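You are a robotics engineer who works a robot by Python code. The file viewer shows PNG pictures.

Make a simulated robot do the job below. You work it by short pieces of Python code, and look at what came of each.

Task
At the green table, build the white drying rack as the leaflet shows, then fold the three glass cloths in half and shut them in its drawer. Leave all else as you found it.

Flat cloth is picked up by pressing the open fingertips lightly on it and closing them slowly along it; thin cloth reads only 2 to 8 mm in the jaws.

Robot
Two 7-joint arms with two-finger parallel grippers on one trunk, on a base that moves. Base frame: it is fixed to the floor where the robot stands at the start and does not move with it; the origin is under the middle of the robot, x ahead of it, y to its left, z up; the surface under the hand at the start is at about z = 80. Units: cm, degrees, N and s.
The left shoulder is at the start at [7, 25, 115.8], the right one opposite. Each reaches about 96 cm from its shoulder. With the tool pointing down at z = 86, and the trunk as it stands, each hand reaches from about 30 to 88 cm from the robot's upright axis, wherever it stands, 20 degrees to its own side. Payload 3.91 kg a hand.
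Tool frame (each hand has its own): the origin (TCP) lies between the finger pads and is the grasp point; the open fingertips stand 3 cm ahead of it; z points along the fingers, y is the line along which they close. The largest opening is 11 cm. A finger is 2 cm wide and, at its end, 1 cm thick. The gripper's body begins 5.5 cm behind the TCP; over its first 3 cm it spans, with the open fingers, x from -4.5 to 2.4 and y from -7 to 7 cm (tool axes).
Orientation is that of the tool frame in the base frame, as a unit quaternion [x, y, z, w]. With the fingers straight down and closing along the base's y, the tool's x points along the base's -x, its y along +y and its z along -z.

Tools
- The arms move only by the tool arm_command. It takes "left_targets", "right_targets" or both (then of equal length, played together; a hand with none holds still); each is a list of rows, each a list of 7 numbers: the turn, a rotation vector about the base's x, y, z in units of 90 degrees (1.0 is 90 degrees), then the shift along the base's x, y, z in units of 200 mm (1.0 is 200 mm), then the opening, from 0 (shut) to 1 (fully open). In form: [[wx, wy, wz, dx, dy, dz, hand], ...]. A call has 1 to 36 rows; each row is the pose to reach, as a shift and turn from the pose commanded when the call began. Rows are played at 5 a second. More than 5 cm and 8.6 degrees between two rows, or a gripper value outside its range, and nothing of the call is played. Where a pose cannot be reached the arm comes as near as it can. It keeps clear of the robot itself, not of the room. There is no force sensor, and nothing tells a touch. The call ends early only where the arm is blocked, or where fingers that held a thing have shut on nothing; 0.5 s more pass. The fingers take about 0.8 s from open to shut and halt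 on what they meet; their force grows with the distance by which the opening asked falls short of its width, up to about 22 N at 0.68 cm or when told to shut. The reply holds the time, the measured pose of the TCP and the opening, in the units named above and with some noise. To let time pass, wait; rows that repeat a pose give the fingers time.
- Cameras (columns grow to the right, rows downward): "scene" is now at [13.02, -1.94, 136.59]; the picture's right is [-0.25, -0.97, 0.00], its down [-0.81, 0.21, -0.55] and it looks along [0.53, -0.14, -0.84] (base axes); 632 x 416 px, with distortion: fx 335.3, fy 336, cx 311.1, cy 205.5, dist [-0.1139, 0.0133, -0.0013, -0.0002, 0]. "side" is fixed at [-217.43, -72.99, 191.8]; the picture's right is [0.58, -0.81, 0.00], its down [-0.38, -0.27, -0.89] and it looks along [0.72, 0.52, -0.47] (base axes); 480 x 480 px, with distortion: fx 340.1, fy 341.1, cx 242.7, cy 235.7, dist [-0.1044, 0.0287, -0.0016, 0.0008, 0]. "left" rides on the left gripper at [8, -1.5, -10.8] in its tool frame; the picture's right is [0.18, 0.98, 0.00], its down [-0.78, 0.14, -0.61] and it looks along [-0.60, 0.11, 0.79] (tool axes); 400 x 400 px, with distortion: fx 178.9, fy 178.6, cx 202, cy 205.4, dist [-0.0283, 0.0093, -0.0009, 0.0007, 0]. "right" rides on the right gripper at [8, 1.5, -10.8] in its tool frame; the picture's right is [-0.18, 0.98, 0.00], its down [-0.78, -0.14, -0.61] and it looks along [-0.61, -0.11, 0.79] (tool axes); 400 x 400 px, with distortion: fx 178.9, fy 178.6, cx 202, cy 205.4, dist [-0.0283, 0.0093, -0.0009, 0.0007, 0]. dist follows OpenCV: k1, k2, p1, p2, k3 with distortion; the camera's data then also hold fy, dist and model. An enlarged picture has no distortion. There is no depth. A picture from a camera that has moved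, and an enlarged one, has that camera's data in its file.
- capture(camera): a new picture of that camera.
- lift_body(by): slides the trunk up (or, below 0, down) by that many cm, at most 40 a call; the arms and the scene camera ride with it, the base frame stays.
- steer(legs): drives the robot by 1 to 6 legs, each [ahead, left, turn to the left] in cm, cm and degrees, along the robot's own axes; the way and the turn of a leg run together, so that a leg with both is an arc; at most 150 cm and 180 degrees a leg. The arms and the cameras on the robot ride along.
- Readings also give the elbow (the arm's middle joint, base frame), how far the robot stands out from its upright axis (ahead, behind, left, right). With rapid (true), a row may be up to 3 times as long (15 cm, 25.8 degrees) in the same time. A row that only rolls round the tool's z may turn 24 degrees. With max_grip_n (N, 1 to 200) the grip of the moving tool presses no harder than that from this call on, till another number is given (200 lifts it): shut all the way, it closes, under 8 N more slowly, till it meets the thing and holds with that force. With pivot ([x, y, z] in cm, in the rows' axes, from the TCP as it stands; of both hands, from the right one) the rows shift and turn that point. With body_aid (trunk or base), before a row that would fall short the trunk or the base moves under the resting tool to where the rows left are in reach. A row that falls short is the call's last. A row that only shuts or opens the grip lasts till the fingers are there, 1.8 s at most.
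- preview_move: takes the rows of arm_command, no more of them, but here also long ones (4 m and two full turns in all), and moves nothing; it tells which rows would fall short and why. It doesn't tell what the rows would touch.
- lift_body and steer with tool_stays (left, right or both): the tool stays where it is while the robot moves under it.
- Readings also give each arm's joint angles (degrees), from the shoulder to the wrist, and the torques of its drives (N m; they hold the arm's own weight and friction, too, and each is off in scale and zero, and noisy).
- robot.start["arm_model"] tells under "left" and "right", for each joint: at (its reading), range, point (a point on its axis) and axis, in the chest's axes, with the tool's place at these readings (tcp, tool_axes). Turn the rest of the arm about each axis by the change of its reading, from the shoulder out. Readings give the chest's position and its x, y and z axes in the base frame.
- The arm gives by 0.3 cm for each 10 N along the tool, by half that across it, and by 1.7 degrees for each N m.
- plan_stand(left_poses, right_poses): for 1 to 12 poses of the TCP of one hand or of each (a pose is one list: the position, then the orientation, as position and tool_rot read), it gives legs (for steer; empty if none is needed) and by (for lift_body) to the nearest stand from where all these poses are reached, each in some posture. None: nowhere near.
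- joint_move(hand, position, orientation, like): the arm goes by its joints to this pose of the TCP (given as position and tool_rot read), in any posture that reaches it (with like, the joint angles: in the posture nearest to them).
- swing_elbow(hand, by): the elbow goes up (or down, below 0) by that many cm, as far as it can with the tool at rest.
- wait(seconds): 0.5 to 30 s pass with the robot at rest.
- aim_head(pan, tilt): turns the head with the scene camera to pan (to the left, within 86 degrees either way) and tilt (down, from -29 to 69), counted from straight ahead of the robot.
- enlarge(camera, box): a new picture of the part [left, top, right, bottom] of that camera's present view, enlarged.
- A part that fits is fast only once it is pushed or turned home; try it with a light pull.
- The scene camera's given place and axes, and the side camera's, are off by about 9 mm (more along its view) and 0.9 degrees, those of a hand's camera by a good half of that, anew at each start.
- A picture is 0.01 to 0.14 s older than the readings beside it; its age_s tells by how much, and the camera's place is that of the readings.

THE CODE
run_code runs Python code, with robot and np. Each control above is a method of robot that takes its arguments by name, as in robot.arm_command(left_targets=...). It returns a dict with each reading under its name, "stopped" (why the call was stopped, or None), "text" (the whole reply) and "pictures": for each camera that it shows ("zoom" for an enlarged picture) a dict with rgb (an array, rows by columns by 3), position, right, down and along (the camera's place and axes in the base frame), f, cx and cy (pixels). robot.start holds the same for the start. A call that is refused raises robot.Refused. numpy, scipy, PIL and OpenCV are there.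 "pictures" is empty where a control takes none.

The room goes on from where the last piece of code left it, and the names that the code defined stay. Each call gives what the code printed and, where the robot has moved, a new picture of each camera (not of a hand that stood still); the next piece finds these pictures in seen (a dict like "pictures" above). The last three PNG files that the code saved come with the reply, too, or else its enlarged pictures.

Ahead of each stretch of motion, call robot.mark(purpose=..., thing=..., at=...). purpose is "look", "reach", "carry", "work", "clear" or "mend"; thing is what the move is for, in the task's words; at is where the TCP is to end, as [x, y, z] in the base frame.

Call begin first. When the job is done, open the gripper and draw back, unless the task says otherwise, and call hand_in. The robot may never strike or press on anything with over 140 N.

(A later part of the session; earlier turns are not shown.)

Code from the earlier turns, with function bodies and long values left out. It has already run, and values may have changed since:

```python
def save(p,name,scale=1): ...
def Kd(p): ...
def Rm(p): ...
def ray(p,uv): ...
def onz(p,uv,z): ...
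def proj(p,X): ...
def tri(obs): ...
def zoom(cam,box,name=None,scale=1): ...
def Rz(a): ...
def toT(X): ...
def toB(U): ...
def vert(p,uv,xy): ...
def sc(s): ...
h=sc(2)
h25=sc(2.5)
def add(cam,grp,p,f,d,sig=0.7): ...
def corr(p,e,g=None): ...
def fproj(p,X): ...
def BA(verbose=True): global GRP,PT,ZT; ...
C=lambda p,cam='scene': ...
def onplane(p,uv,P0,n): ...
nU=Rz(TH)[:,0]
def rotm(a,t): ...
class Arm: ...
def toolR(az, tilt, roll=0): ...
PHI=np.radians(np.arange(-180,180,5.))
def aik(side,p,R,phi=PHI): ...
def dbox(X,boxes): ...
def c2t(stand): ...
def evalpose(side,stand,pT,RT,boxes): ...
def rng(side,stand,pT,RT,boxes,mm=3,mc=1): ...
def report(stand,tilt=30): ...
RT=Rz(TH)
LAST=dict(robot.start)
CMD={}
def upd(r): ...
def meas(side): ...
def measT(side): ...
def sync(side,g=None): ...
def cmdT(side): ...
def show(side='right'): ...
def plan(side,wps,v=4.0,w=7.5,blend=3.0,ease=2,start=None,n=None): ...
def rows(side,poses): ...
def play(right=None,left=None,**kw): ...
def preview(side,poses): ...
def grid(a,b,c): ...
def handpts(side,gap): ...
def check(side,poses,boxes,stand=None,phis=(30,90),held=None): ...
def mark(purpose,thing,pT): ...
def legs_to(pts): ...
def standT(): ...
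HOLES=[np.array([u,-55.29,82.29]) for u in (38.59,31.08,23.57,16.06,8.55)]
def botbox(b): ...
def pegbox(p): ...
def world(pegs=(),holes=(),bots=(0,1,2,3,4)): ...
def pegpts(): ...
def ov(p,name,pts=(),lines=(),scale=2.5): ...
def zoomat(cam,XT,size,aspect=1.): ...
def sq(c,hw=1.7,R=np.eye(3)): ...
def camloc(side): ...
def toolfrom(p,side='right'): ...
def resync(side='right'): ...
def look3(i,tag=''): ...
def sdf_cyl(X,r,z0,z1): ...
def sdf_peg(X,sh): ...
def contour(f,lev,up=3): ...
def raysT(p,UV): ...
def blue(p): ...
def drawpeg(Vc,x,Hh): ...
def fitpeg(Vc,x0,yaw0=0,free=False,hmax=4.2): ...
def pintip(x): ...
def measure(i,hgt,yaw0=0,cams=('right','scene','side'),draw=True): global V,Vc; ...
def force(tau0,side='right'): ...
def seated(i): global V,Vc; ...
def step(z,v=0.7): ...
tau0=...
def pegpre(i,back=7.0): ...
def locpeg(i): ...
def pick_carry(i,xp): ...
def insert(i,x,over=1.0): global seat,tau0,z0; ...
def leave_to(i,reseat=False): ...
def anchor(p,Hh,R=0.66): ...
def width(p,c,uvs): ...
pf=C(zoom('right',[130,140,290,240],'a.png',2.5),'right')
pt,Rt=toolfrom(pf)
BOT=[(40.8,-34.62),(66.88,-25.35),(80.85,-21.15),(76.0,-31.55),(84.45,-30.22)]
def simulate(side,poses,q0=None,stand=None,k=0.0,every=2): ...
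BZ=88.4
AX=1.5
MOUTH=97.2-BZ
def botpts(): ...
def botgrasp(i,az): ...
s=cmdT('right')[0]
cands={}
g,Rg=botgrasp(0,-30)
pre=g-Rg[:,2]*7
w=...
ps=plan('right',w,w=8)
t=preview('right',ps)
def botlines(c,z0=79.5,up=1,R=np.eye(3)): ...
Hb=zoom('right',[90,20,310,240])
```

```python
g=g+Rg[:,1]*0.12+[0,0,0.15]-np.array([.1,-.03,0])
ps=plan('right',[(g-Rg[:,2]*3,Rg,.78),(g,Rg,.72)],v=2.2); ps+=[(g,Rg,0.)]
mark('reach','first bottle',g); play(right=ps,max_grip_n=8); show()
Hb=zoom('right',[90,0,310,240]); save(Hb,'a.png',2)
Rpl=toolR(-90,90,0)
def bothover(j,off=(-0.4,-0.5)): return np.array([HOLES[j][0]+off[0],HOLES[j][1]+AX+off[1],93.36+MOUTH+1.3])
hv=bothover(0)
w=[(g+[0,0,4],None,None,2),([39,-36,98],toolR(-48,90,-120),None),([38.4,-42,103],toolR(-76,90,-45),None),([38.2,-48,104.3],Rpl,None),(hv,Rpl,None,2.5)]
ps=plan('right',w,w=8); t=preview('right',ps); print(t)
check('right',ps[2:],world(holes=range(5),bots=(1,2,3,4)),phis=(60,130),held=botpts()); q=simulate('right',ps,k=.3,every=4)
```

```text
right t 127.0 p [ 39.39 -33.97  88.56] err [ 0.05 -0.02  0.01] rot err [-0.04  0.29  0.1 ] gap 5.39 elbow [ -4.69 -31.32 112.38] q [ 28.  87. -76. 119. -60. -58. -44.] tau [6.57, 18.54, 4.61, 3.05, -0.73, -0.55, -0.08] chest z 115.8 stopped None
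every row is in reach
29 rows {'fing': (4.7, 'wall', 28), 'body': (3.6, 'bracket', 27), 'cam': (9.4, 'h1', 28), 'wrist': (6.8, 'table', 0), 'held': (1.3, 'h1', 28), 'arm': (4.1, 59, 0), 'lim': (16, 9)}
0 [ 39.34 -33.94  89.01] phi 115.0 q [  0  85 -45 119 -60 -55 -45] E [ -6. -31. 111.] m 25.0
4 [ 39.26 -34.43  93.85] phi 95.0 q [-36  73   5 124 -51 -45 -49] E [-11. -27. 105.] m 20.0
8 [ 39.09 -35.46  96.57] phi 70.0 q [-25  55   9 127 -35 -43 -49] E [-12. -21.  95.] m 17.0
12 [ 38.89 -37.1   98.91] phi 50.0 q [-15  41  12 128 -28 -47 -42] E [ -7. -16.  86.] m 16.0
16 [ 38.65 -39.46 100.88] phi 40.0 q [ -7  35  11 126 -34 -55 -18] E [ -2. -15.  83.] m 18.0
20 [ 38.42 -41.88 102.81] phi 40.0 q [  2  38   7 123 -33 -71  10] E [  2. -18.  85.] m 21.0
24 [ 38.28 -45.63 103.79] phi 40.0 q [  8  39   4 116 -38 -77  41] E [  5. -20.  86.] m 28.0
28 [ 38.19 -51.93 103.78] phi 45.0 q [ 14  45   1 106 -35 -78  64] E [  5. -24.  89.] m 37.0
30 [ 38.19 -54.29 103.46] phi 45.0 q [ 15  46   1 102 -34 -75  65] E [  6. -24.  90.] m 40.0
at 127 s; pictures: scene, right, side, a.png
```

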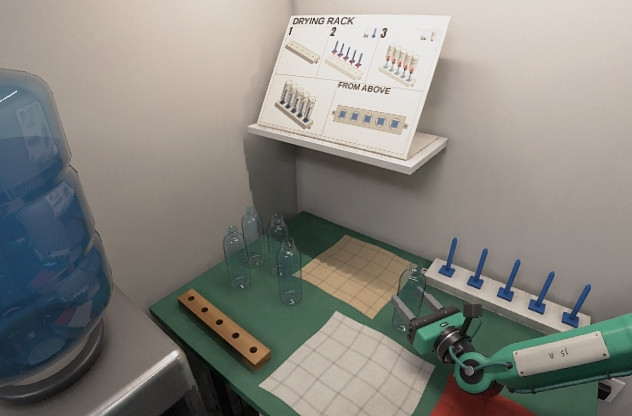

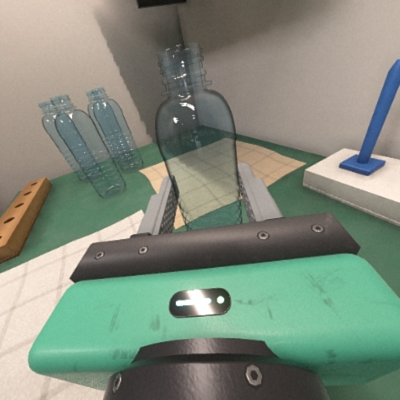

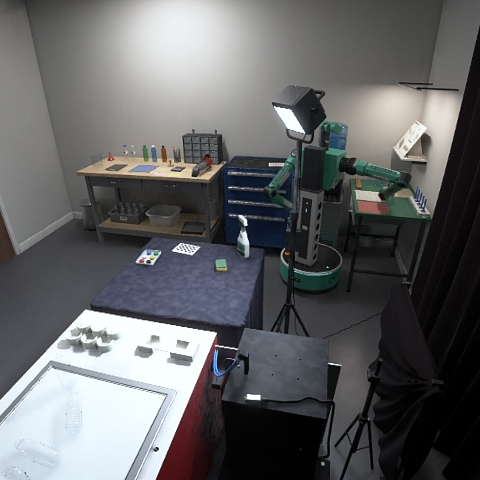

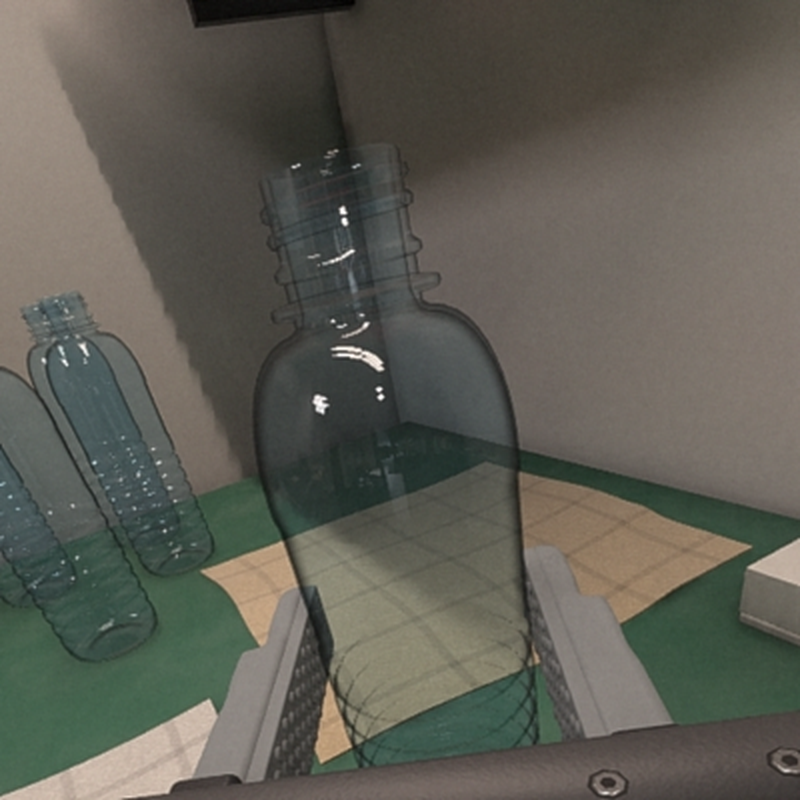

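```python
mark('carry','first bottle',hv)
def lift(by,**kw):
    z=LAST['chest position'][2]; r=upd(robot.lift_body(by=by,**kw)); 
    for s_ in CMD:
        if kw.get('tool_stays') not in (s_,'both'): CMD[s_][0]=CMD[s_][0]+[0,0,by]
    return r
lift(8); show()
w=[([39,-36,99.5],toolR(-48,90,-120),None),([38.4,-42,103],toolR(-76,90,-45),None),([38.2,-48,104.3],Rpl,None),(hv,Rpl,None,2.5)]
ps=plan('right',w,w=8); t=preview('right',ps); print(t); q=simulate('right',ps,k=.1,every=3)
check('right',ps,world(holes=range(5),bots=(1,2,3,4)),phis=(35,130),held=botpts())
```

```text
right t 128.6 p [ 39.43 -34.04  96.46] err [ 0.09 -0.09 -0.09] rot err [-0.33  0.07  0.1 ] gap 5.38 elbow [ -4.6  -31.36 120.3 ] q [ 31.  87. -79. 119. -60. -58. -43.] tau [6.85, 16.84, 4.88, 3.1, -0.52, -0.48, -0.12] chest z 123.77 stopped None
every row is in reach
0 [ 39.33 -34.01  96.64] phi 120.0 q [  56   86 -104  119  -59  -60  -41] E [ -4. -32. 121.] m 25.0
3 [ 39.21 -34.71  97.65] phi 120.0 q [  70   84 -118  120  -54  -68  -23] E [ -3. -32. 121.] m 24.0
6 [ 39.09 -35.47  98.75] phi 120.0 q [  86   82 -133  121  -45  -75   -4] E [ -1. -33. 122.] m 14.0
9 [ 38.94 -36.55  99.82] phi 120.0 q [  94   80 -140  122  -37  -81   16] E [  1. -33. 123.] m 7.0
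12 [ 38.77 -38.31 100.85] phi 120.0 q [  94   77 -139  120  -32  -90   37] E [  3. -34. 123.] m 8.0
15 [ 38.59 -40.06 101.87] phi 120.0 q [  98   73 -141  119  -22  -96   59] E [  5. -34. 124.] m 6.0
18 [ 38.42 -41.88 102.88] phi 120.0 q [ 105   71 -144  117  -10  -99   81] E [  7. -34. 126.] m 3.0
21 [ 38.31 -44.66 103.58] phi 120.0 q [ 104   69 -142  113   -5 -101  103] E [  8. -34. 126.] m 5.0
24 [ 38.22 -47.78 104.16] phi 120.0 q [ 105   67 -141  107    2 -101  125] E [  9. -34. 127.] m 6.0
27 [ 38.19 -53.72 103.54] phi 120.0 q [ 102   68 -137   98    1  -92  127] E [  8. -34. 126.] m 10.0
28 [ 38.19 -54.29 103.46] phi 120.0 q [ 101   68 -137   97    1  -91  127] E [  8. -34. 126.] m 10.0
29 rows {'fing': (4.7, 'wall', 28), 'body': (3.6, 'bracket', 27), 'cam': (9.4, 'h1', 28), 'wrist': (8.1, 'shelf', 28), 'held': (1.3, 'h1', 28), 'arm': (1.9, 35, 15), 'lim': (21, 8)}
at 129 s; pictures: scene, right, left, side
```

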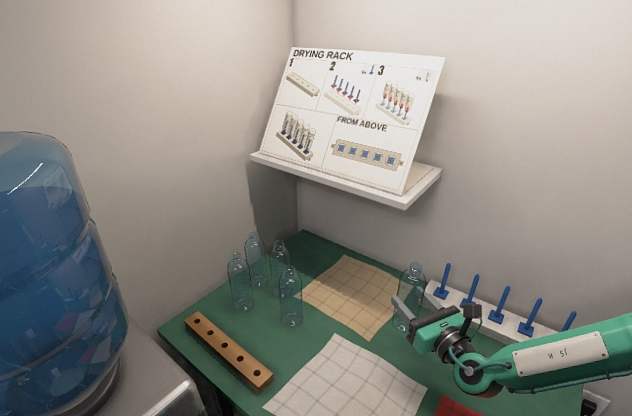

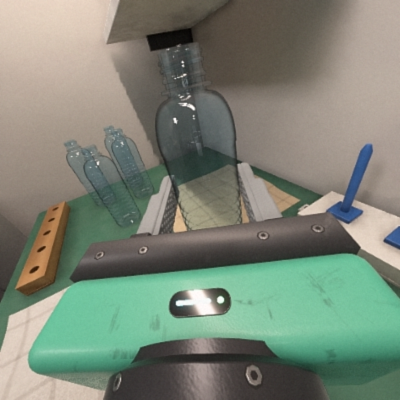

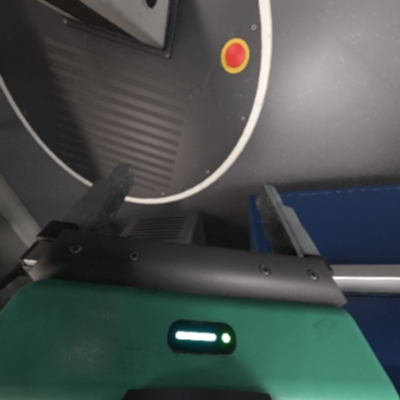

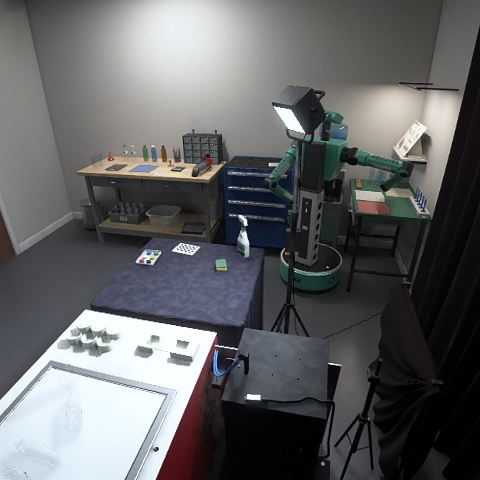

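```python
play(right=ps); show()
def lookb(j):
    global VB
    tip=HOLES[j]+[0,0,11.07]
    VB=dict(right=zoom('right',[120,0,250,130]),side=zoomat('side',tip+[0,0,2],36),scene=zoomat('scene',tip+[0,0,1],69,1.2))
    for k,n in zip(VB,'abc'): ov(C(VB[k],k),n+'.png',pts=[tip],scale=2)
lookb(0)
```

```text
right t 135.4 p [ 38.24 -54.27 103.46] err [0.05 0.02 0.  ] rot err [ 0.13  0.38 -0.05] gap 5.38 elbow [  2.24 -31.57 111.89] q [ 32.  70. -48.  98. -19. -88. 102.] tau [10.52, 17.76, 6.87, 2.55, -0.9, -0.12, 0.01] chest z 123.82 stopped None
at 135 s; pictures: scene, right, side, a.png, b.png, c.png
```

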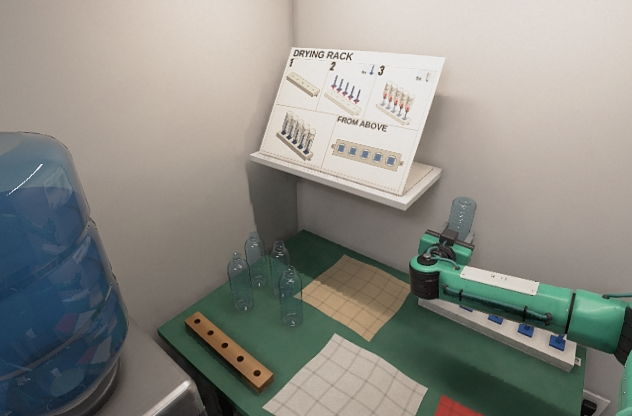

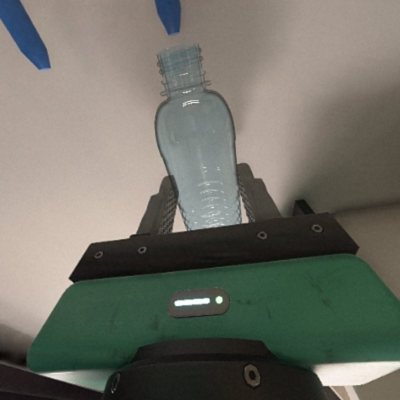

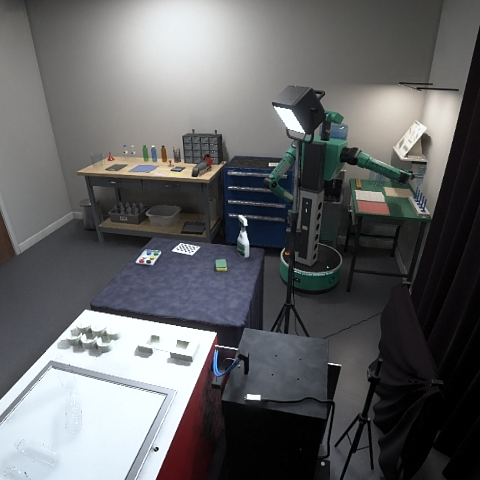

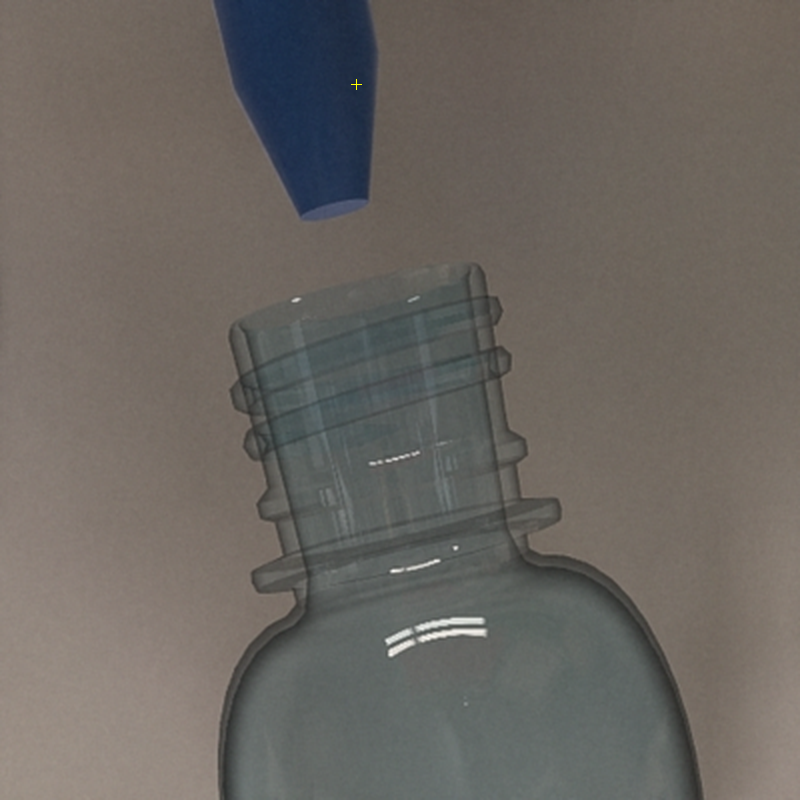

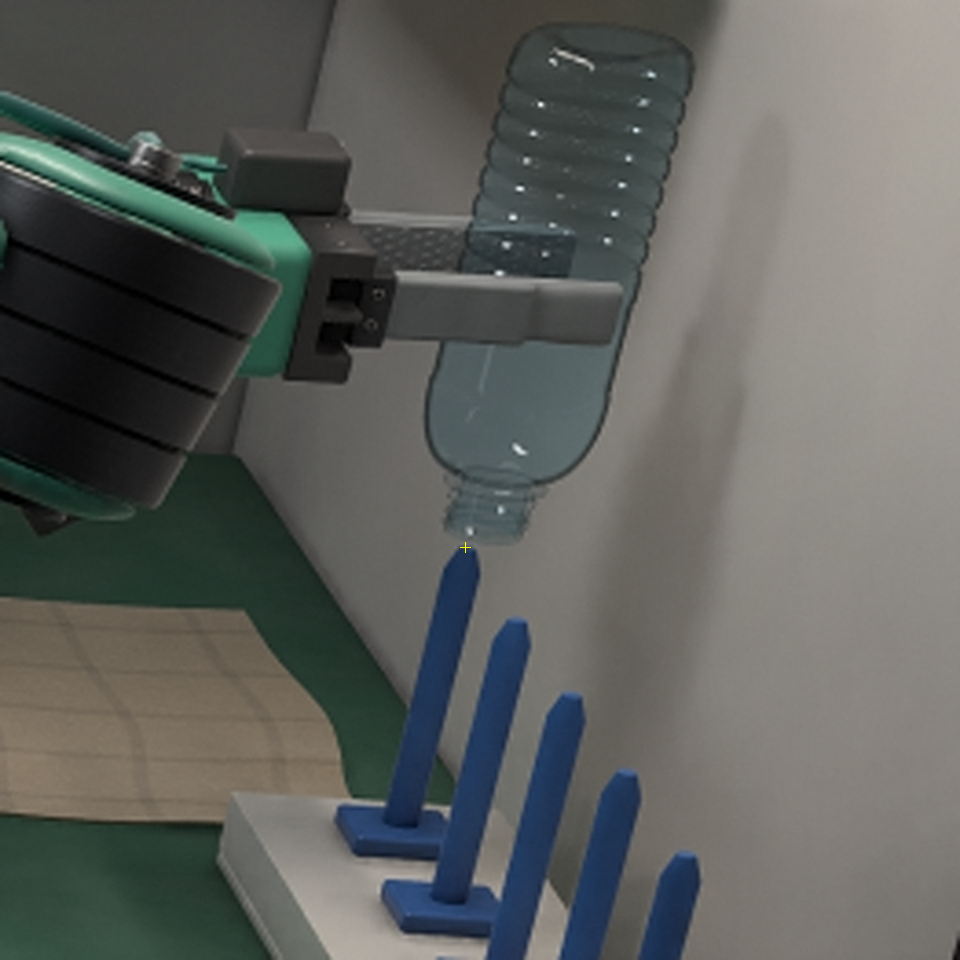

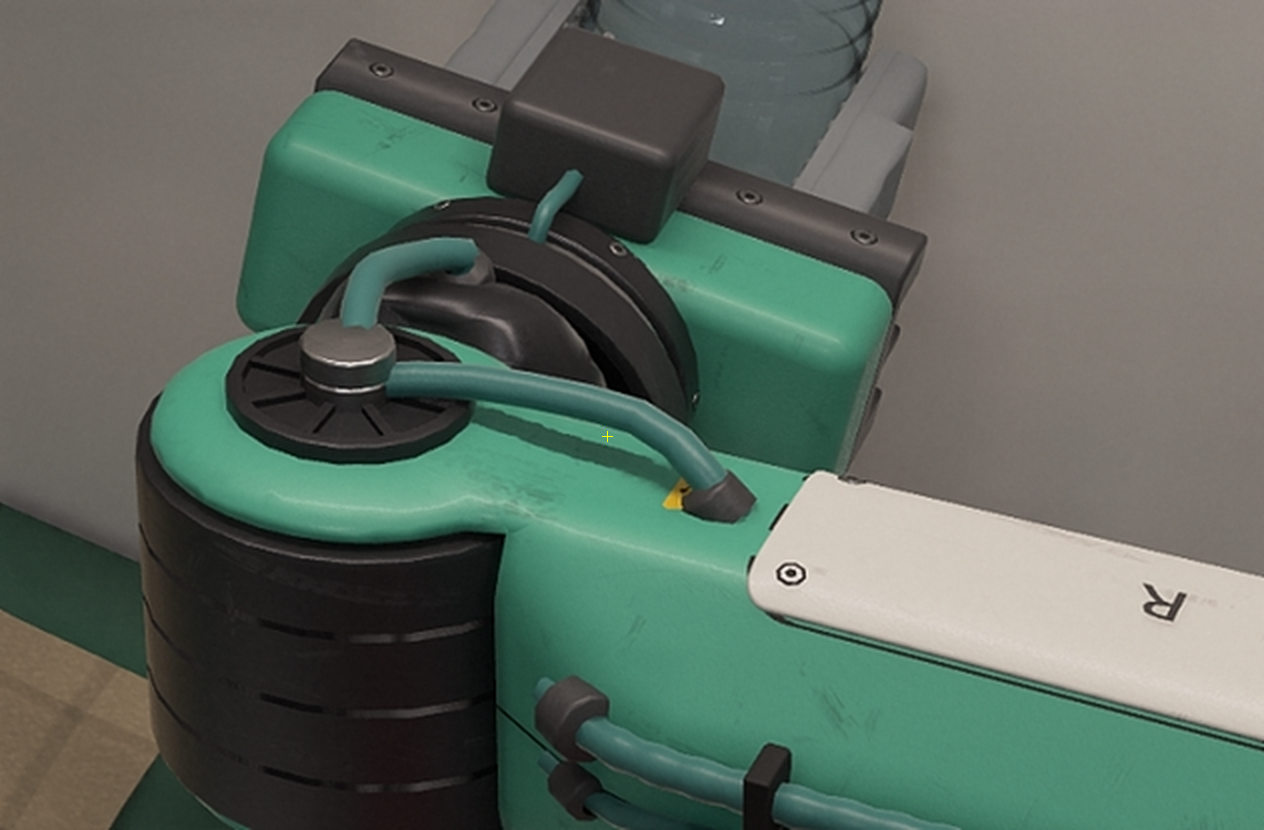

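```python
def anch(p,uv,X):
    o,v=ray(p,uv); Xb=toB(X); e=(Xb-o)-v*((Xb-o)@v); q=dict(p); q['position']=p['position']+e; return q,RT.T@e
def mouthoff(j,rt,rm,st,sm,sb=None):
    tip=HOLES[j]+[0,0,11.07]; a,ea=anch(C(VB['right'],'right'),h(*rt),tip); b,eb=anch(C(VB['side'],'side'),h(*st),tip)
    X,e=tri([(a,h(*rm)),(b,h(*sm))]); d=toT(X)-tip; print('mouth-tip',d,e,'cam shift',ea,eb)
    if sb: 
        Bt=toT(onplane(b,h(*sb),X,nU)); print('bottom',Bt-toT(X),'lean deg',np.degrees(np.arctan2(Bt[1]-toT(X)[1],Bt[2]-toT(X)[2])))
    return d
d=mouthoff(0,(334,209),(357,296),(466,549),(484,536),(602,42))
p,R=toolfrom(VB['right']); a=C(VB['right'],'right')
print('mouth in tool',R.T@(toT(onplane(a,h(357,296),toB(p+R@[0,0,AX]),RT@R[:,2]))-p), 'width',np.linalg.norm(onplane(a,h(229,332),toB(p+R@[0,0,AX]),RT@R[:,2])-onplane(a,h(484,270),toB(p+R@[0,0,AX]),RT@R[:,2])))
```

```text
mouth-tip [ 0.   -0.47  0.51] [0.0, 0.0] cam shift [ 0.36  0.05 -0.62] [0.03 0.04 0.06]
bottom [ 0.    0.14 17.65] lean deg 0.46080325342559086
mouth in tool [ 8.88 -0.    1.5 ] width 2.292394823063374
at 135 s; pictures: none, as the robot has not moved
```

```python
BN=['first','second','third','fourth','fifth']
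def lower(j,d):
    global tau0,bs
    tau0=np.array(LAST['right_joint torques']); p,R,_=cmdT('right'); bs=p-d-[0,0,10.3+0.08]
    mark('carry',BN[j]+' bottle, onto its peg',bs)
    ps=plan('right',[([bs[0],bs[1],p[2]-0.15],None,None,.6),([bs[0],bs[1],p[2]-d[2]-1.5],None,None,1.),(bs+[0,0,1.2],None,None,2.),(bs,None,None,.7)],ease=1); play(right=ps); show(); print('F',force(tau0))
    W=dict(right=zoom('right',[110,0,260,150]),side=zoomat('side',HOLES[j]+[0,0,8],36))
    save(W['right'],'a.png',1.8); save(W['side'],'b.png',1.8)
lower(0,d)
```

```text
right t 137.7 p [ 38.22 -53.8   92.72] err [0.03 0.02 0.15] rot err [-0.05  0.36 -0.11] gap 5.38 elbow [  4.28 -30.06 106.9 ] q [ 27.  63. -52.  88. -27. -86. 111.] tau [9.56, 15.44, 4.77, 3.17, -0.53, -0.13, -0.02] chest z 123.73 stopped None
F [-0.63  4.01 -2.02]
at 138 s; pictures: scene, right, side, a.png, b.png
```

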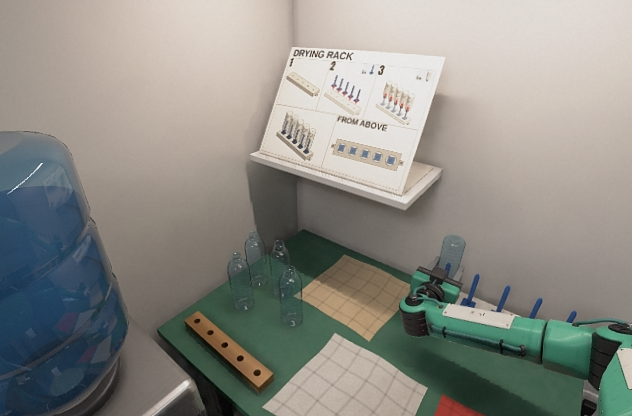

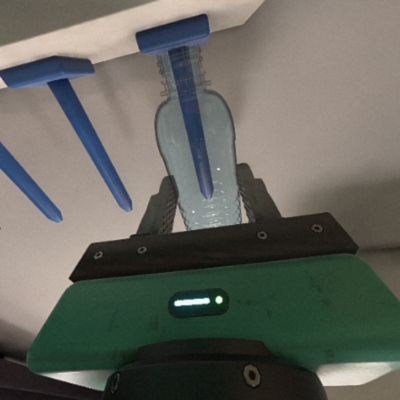

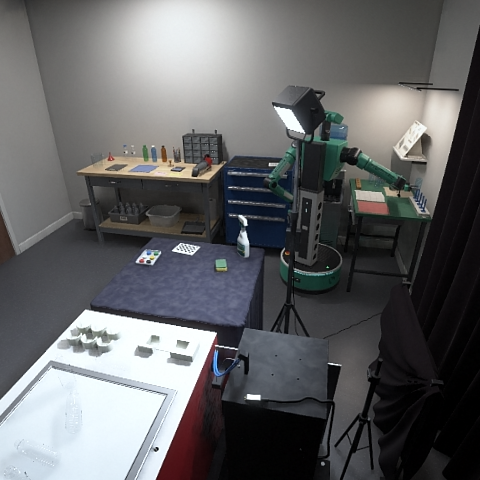

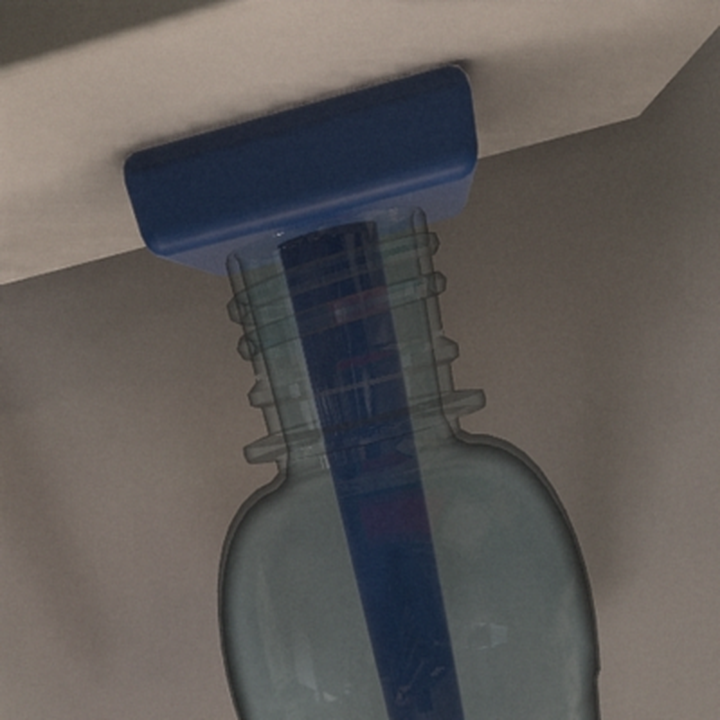

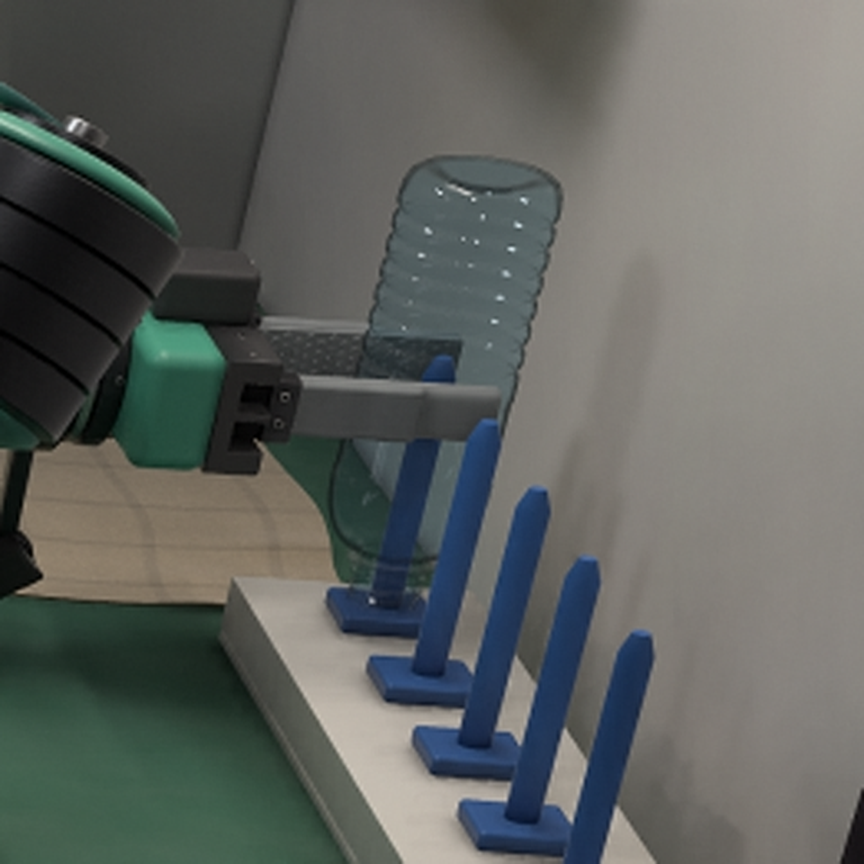

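```python
def release_b(j,gap=6.4,du=0.0):
    p,R,_=cmdT('right'); p=p.copy(); p[2]=measT('right')[0][2]-0.03
    mark('clear',BN[j]+' bottle',p+[0,6.5,0])
    ps=[(p,R,0.),(p+[du,0,0],R,gap/11),(p+[du,0,0],R,gap/11)]; ps=ps[1:]
    play(right=ps); return p+[du,0,0]
def to_bottle(i,az,p,j,left,mid=None):
    g,Rg=botgrasp(i,az); pre=g-Rg[:,2]*6.5
    w=[(p+[0,3,0],None,None,1.5),(p+[0,7,0.8],None,None,3)]+(mid or [([44,-36,97],toolR(-58,90,-75),.7),([53,-25,94.5],toolR(az-8,90,-160),.78)])+[(pre+[0,0,1.2],Rg,.78)]
    ps=plan('right',w,w=8,v=4.2); t=preview('right',ps); print(t)
    W=world(holes=range(5),bots=left); W.update({'r%d'%k:((HOLES[k][0]-2.8,-58.1,83),(HOLES[k][0]+2.8,-52.5,101)) for k in range(j+1)})
    check('right',ps[5:],W,phis=(50,125)); print([np.round(p_-p,1) for p_,_,_ in ps[:7]]); return g,Rg,ps,t
p=release_b(0); show()
g,Rg,ps,t=to_bottle(1,-22,p,0,(1,2,3,4)); q=simulate('right',ps,k=.2,every=5)
assert 'every' in t
mark('reach','second bottle',g); play(right=ps); show()
Hb=zoom('right',[90,20,310,240]); ov(C(Hb,'right'),'a.png',lines=botlines(BOT[1]),scale=2)
save(zoomat('side',HOLES[1]+[0,0,9],40),'b.png',1.6)
```

```text
right t 138.2 p [ 38.23 -53.85  92.6 ] err [ 0.05 -0.03 -0.09] rot err [-0.05  0.36 -0.11] gap 6.38 elbow [  4.28 -30.06 106.9 ] q [ 27.  63. -52.  88. -26. -86. 111.] tau [10.61, 17.9, 6.15, 3.25, -0.79, -0.2, -0.14] chest z 123.7 stopped None
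every row is in reach
25 rows {'fing': (2.8, 'b2', 23), 'body': (4.4, 'holder', 24), 'cam': (3.2, 'table', 1), 'wrist': (4.3, 'table', 24), 'arm': (4.4, 50, 24), 'lim': (29, 10)}
[array([0. , 0.3, 0. ]), array([0. , 1.4, 0. ]), array([0. , 3.2, 0.1]), array([0. , 5.5, 0.5]), array([0.3, 7.4, 1. ]), array([0.9, 8.6, 1.3]), array([1.4, 9.6, 1.7])]
0 [ 38.19 -53.47  92.69] phi 85.0 q [ 24  61 -46  88 -29 -85 109] E [  4. -29. 105.] m 30.0
5 [ 39.05 -45.21  94.01] phi 85.0 q [ 21  62 -49 100 -34 -94  96] E [  3. -29. 105.] m 21.0
10 [ 41.85 -40.01  95.7 ] phi 85.0 q [ 15  63 -46 108 -42 -84  59] E [  1. -29. 105.] m 31.0
15 [ 44.91 -34.89  96.75] phi 85.0 q [ 14  65 -46 115 -42 -75  22] E [ -0. -29. 106.] m 29.0
20 [ 48.89 -30.02  95.64] phi 85.0 q [ 18  62 -54 114 -52 -67 -12] E [  2. -29. 105.] m 30.0
25 [ 53.09 -25.21  94.29] phi 85.0 q [ 26  61 -61 114 -49 -57 -50] E [  4. -29. 105.] m 30.0
29 [ 59.46 -22.35  89.6 ] phi 85.0 q [ 35  53 -73 102 -55 -51 -64] E [ 10. -29. 103.] m 42.0
right t 145.2 p [ 59.55 -22.37  89.62] err [ 0.08 -0.02  0.02] rot err [-0.46  0.37 -0.03] gap 8.38 elbow [ 13.79 -30.86 108.2 ] q [ 51.  55. -94. 103. -51. -59. -57.] tau [13.57, 6.98, 5.48, 3.99, -0.8, -0.32, -0.1] chest z 123.73 stopped None
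at 145 s; pictures: scene, right, side, a.png, b.png
```

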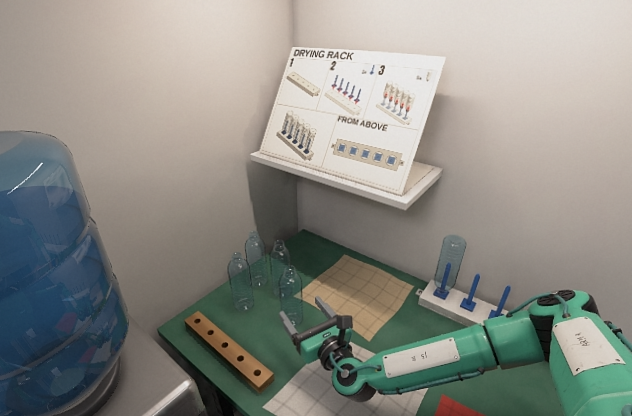

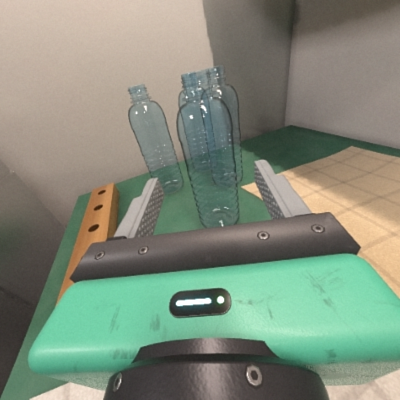

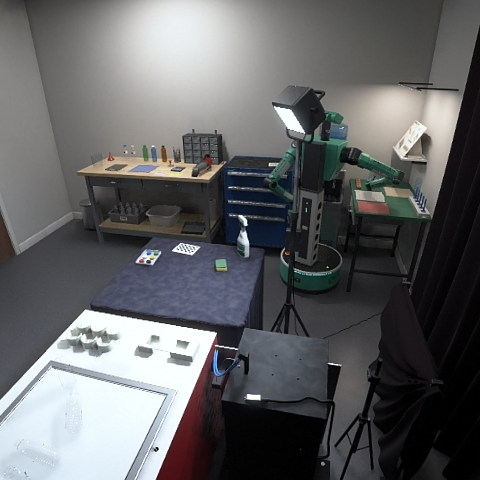

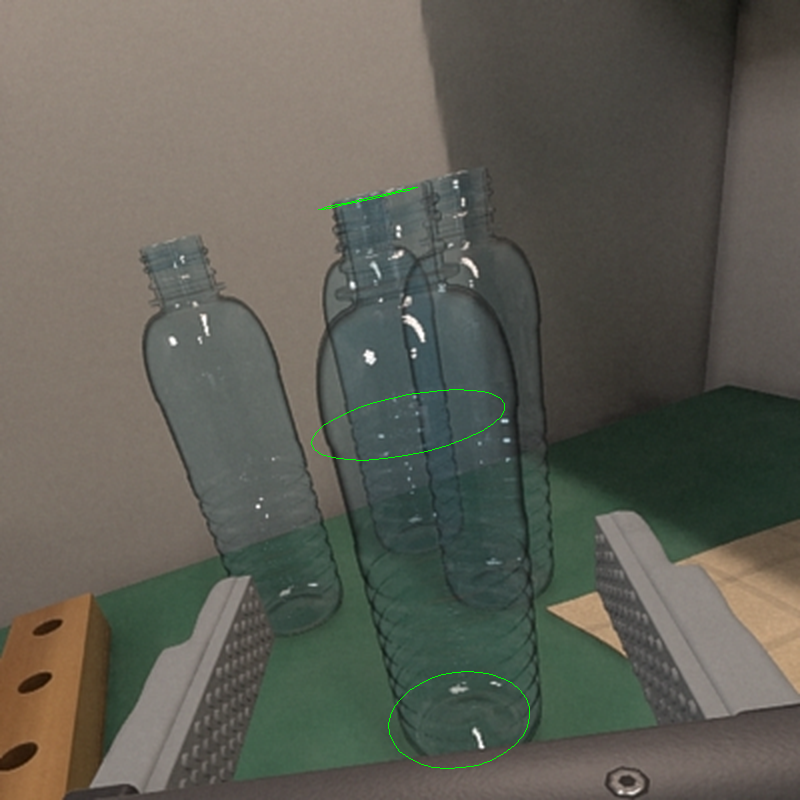

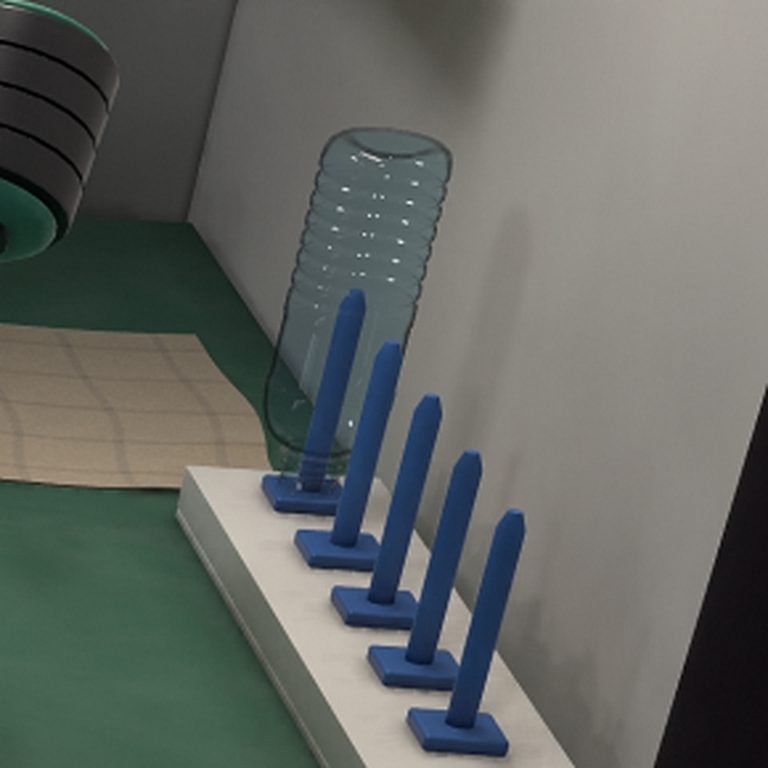

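```python
def pick_b(i,j,g,Rg,dy,dz,left,w=None,off=(-0.4,-0.03),zadd=0.5):
    g=g+Rg[:,1]*dy+[0,0,dz]-(measT('right')[0]-cmdT('right')[0])*[1,1,0]
    ps=plan('right',[(g-Rg[:,2]*3.2,Rg,.74),(g,Rg,.7)],v=2.2); ps+=[(g,Rg,0.)]
    W=world(holes=range(5),bots=left); W.update({'r%d'%k:((HOLES[k][0]-2.8,-58.1,83),(HOLES[k][0]+2.8,-52.5,100.8)) for k in range(j)})
    check('right',ps,W,phis=(50,125))
    mark('reach',BN[j]+' bottle',g); play(right=ps,max_grip_n=8); show(); assert 5.2<LAST['right_finger_gap']<5.6
    hv=bothover(j,off)+[0,0,zadd]; az=np.degrees(np.arctan2(Rg[1,2],Rg[0,2])); um=hv[0]
    w=w or [([54,-27,97],toolR(az-14,90,-150),None),([(54+um)/2-2,-37,101.5],toolR(-62,90,-70),None)]
    w=[(g+[0,0,3]-Rg[:,2]*1,None,None,1.8)]+w+[([um,-46,104.3],Rpl,None),(hv,Rpl,None,2.5)]
    ps=plan('right',w,w=8,v=4.2); t=preview('right',ps); print(t)
    check('right',ps[1:],W,phis=(45,125),held=botpts()); return ps,t,hv
ps,t,hv=pick_b(1,1,g,Rg,0.33,0.1,(2,3,4)); assert 'every' in t
mark('carry','second bottle',hv); play(right=ps); show(); 
def lookb(j):
    global VB
    tip=HOLES[j]+[0,0,11.07]
    VB=dict(right=zoom('right',[120,0,250,130]),side=zoomat('side',tip+[0,0,2],36))
    for k,n in zip(VB,'abc'): ov(C(VB[k],k),n+'.png',pts=[tip],scale=2)
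lookb(1)
```

```text
6 rows {'fing': (5.7, 'b4', 5), 'body': (4.0, 'holder', 3), 'cam': (15.0, 'table', 4), 'wrist': (3.2, 'table', 4), 'arm': (4.0, 50, 4), 'lim': (43, 0)}
right t 148.6 p [ 65.29 -25.15  88.53] err [ 0.01 -0.07  0.03] rot err [-0.24  0.27  0.05] gap 5.48 elbow [ 17.52 -29.73 106.9 ] q [ 53.  49. -92.  91. -52. -53. -54.] tau [14.44, 7.37, 5.63, 3.19, -0.62, -0.44, 0.02] chest z 123.73 stopped None
every row is in reach
30 rows {'fing': (4.0, 'r0', 29), 'body': (4.2, 'r0', 29), 'cam': (7.8, 'r0', 29), 'wrist': (4.9, 'table', 0), 'held': (1.8, 'h2', 29), 'arm': (3.7, 45, 0), 'lim': (22, 15)}
right t 155.7 p [ 30.7  -53.86 103.95] err [ 0.02 -0.04 -0.01] rot err [0.29 0.58 0.06] gap 5.43 elbow [ -3.22 -31.71 118.9 ] q [ 29.  83. -54. 106. -14. -88. 112.] tau [7.6, 18.51, 6.25, 1.8, -0.88, -0.41, -0.12] chest z 123.7 stopped None
at 156 s; pictures: scene, right, side, a.png, b.png
```

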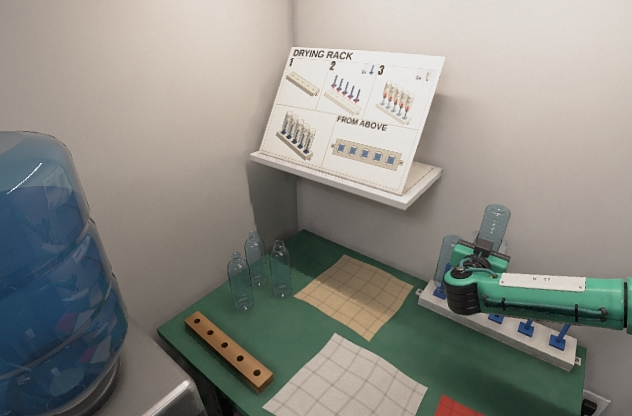

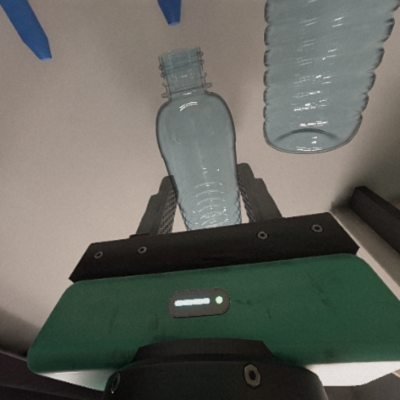

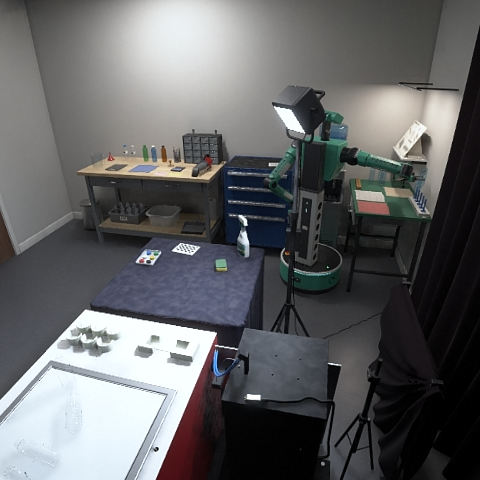

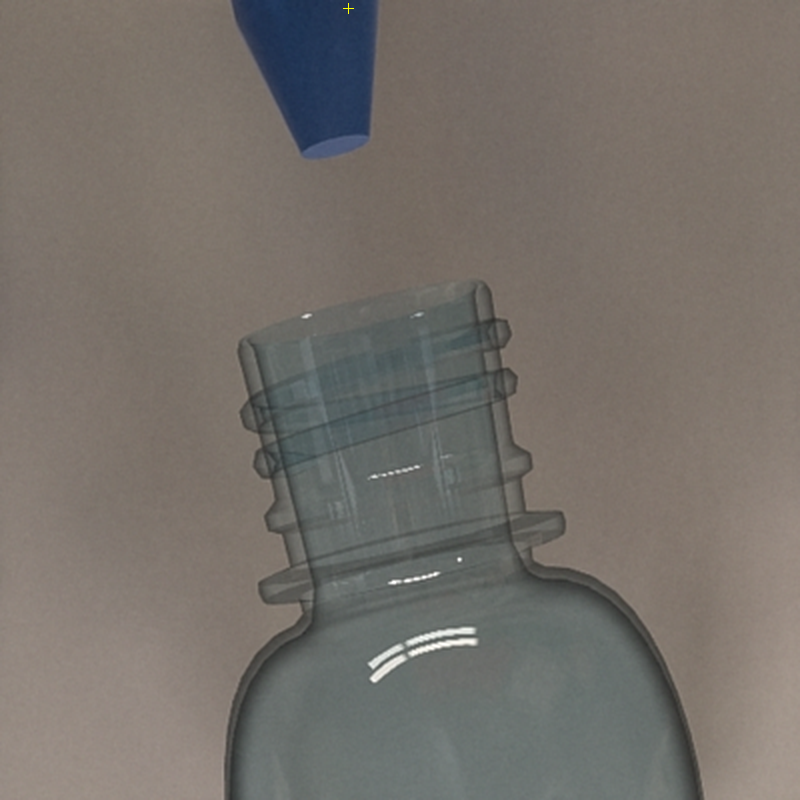

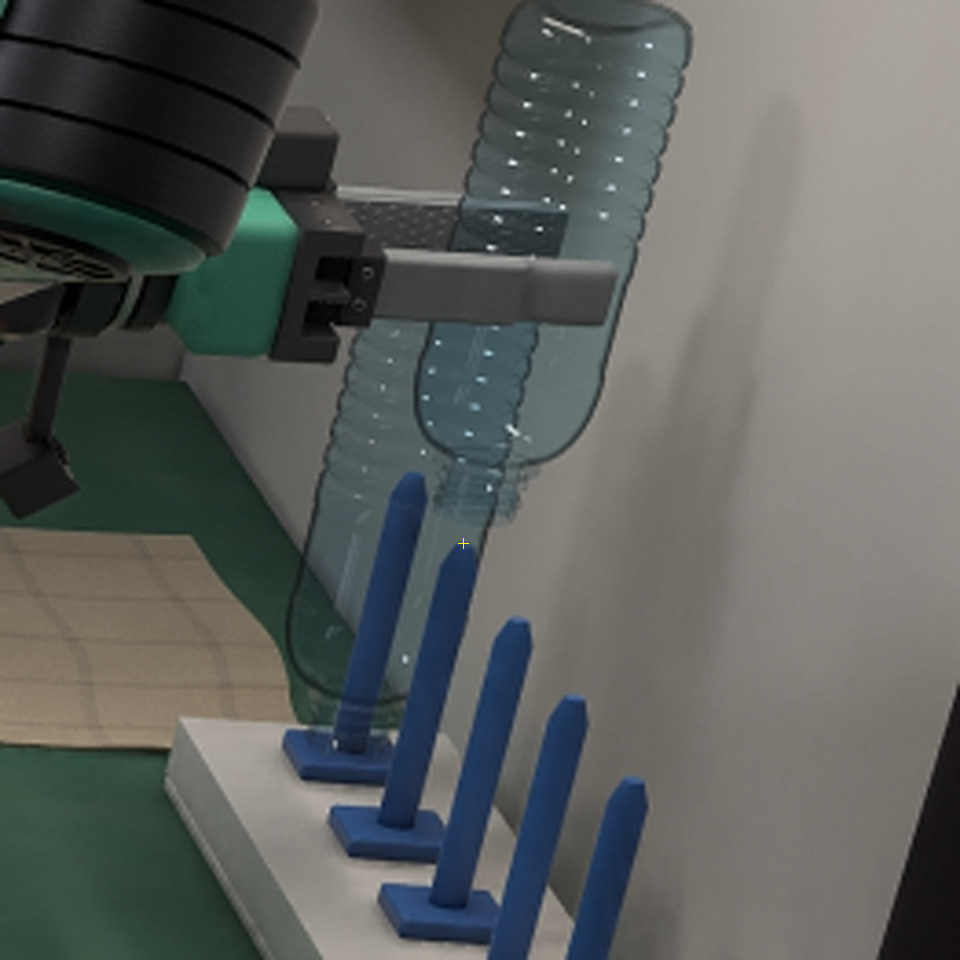

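```python
d=mouthoff(1,(335,147),(364,311),(463,545),(474,514))
def neighbour(uvs):
    P=C(VB['full'],'right'); p,R=toolfrom(VB['full'])
    print([ (R.T@(toT(onplane(P,uv,toB(p+R@[0,0,AX]),RT@R[:,2]))-p)) for uv in uvs])
VB['full']=seen['right']; neighbour([(264,130),(266,60),(267,10),(250,165),(268,185)])
```

```text
mouth-tip [-0.02 -0.09  1.07] [0.06, 0.06] cam shift [ 0.32  0.09 -0.69] [0.02 0.01 0.05]
[array([3.79, 4.57, 1.5 ]), array([7.52, 4.6 , 1.5 ]), array([9.43, 4.59, 1.5 ]), array([1.4 , 3.59, 1.5 ]), array([-0.65,  5.  ,  1.5 ])]
at 156 s; pictures: none, as the robot has not moved
```

```python
lower(1,d+[0,0,-0.05])
```

```text
right t 158.0 p [ 30.76 -53.75  92.67] err [ 0.06 -0.02  0.11] rot err [-0.18  0.27  0.02] gap 5.43 elbow [ -0.35 -31.28 112.7 ] q [ 26.  74. -61.  95. -22. -88. 121.] tau [6.2, 16.86, 4.85, 1.9, -0.37, -0.14, 0.03] chest z 123.84 stopped None
F [-0.17  0.82 -3.12]
at 158 s; pictures: scene, right, side, a.png, b.png
```

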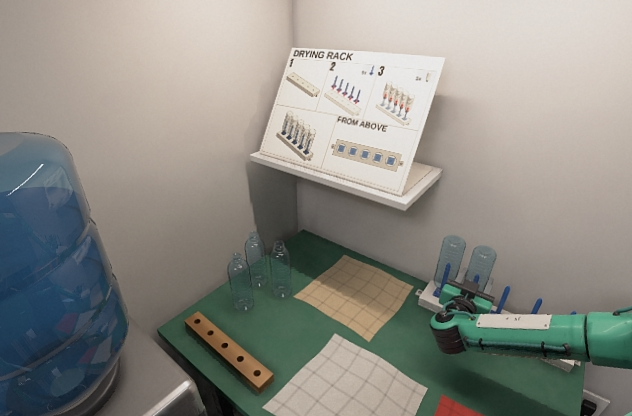

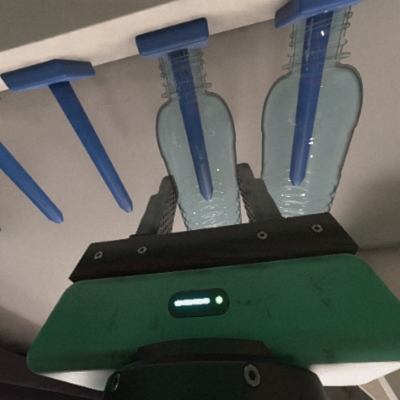

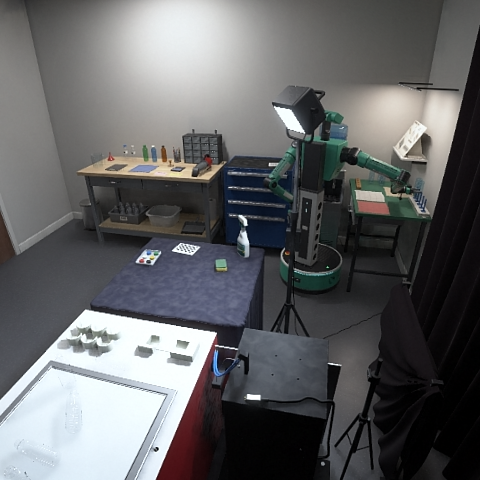

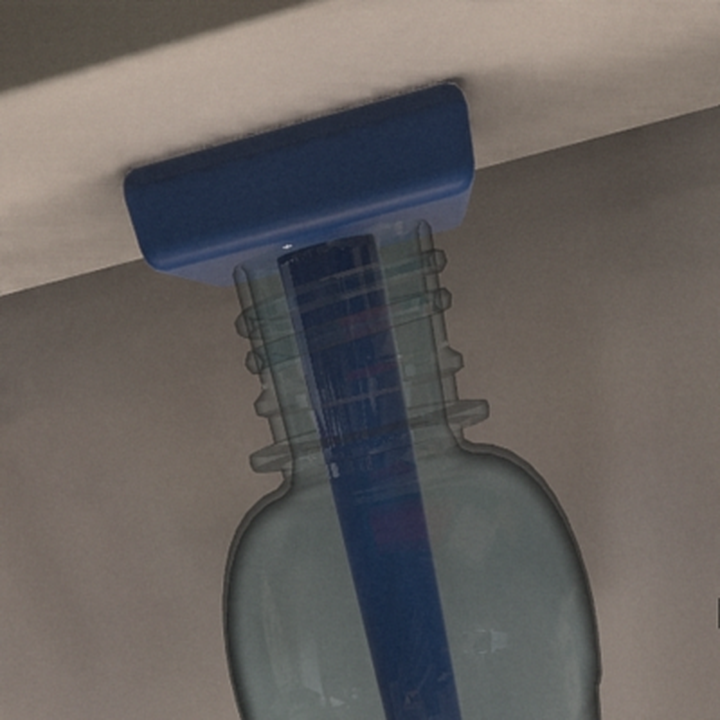

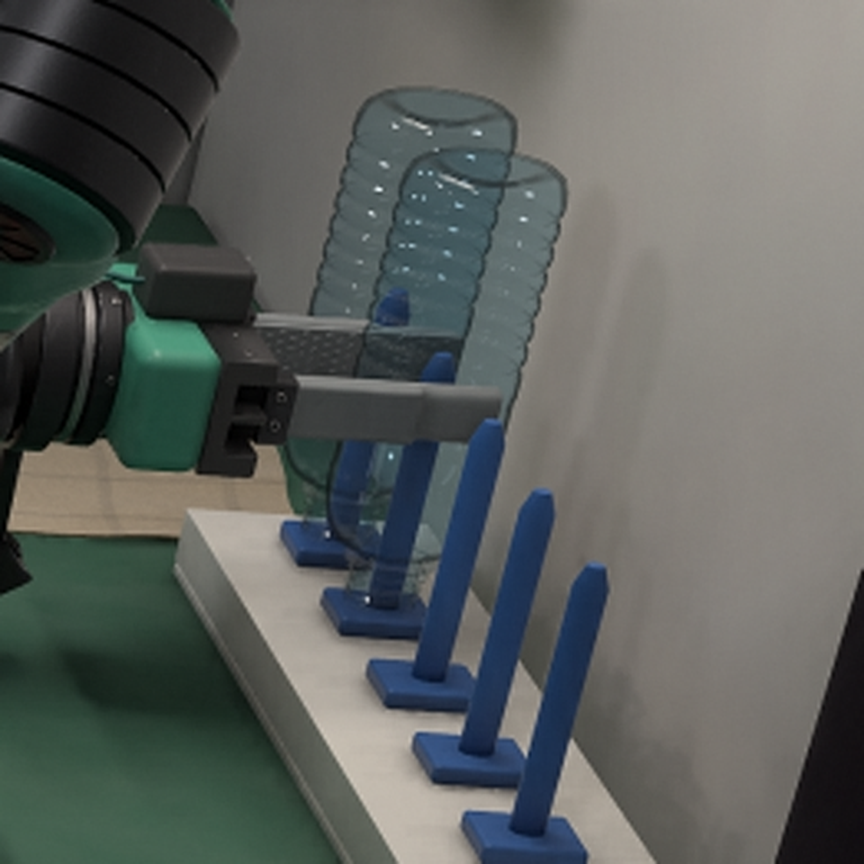

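```python
p=release_b(1,6.25,-0.08); show()
g,Rg,ps,t=to_bottle(3,-20,p,1,(2,3,4),mid=[([42,-39,97],toolR(-58,90,-75),.7),([58,-28,94.5],toolR(-28,90,-160),.76)])
assert 'every' in t
mark('reach','third bottle',g); play(right=ps); show()
Hb=zoom('right',[90,20,310,240]); ov(C(Hb,'right'),'a.png',lines=botlines(BOT[3]),scale=2)
save(zoomat('scene',HOLES[1]+[0,0,9],90,1.3),'b.png',1.4)
```

```text
right t 158.7 p [ 30.66 -53.69  92.63] err [ 0.05  0.04 -0.01] rot err [-0.11  0.31  0.06] gap 6.23 elbow [ -0.36 -31.27 112.8 ] q [ 26.  74. -61.  95. -22. -88. 122.] tau [8.8, 19.24, 5.94, 1.8, -0.84, -0.45, -0.16] chest z 123.83 stopped None
every row is in reach
25 rows {'fing': (3.0, 'b4', 24), 'body': (5.6, 'table', 24), 'cam': (3.2, 'table', 1), 'wrist': (4.3, 'table', 24), 'arm': (5.1, 50, 24), 'lim': (30, 9)}
[array([0. , 0.4, 0. ]), array([0. , 1.4, 0. ]), array([0. , 3.3, 0.1]), array([0.1, 5.5, 0.5]), array([0.7, 7.3, 1. ]), array([1.7, 8.1, 1.3]), array([2.8, 8.9, 1.7])]
right t 165.3 p [ 68.55 -28.83  89.57] err [ 0.06 -0.01 -0.03] rot err [-0.23  0.09  0.07] gap 8.63 elbow [ 19.65 -29.83 108.59] q [ 58.  48. -94.  84. -54. -46. -47.] tau [16.1, 6.6, 6.51, 2.02, -0.45, -0.65, -0.08] chest z 123.78 stopped None
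at 165 s; pictures: scene, right, side, a.png, b.png
```

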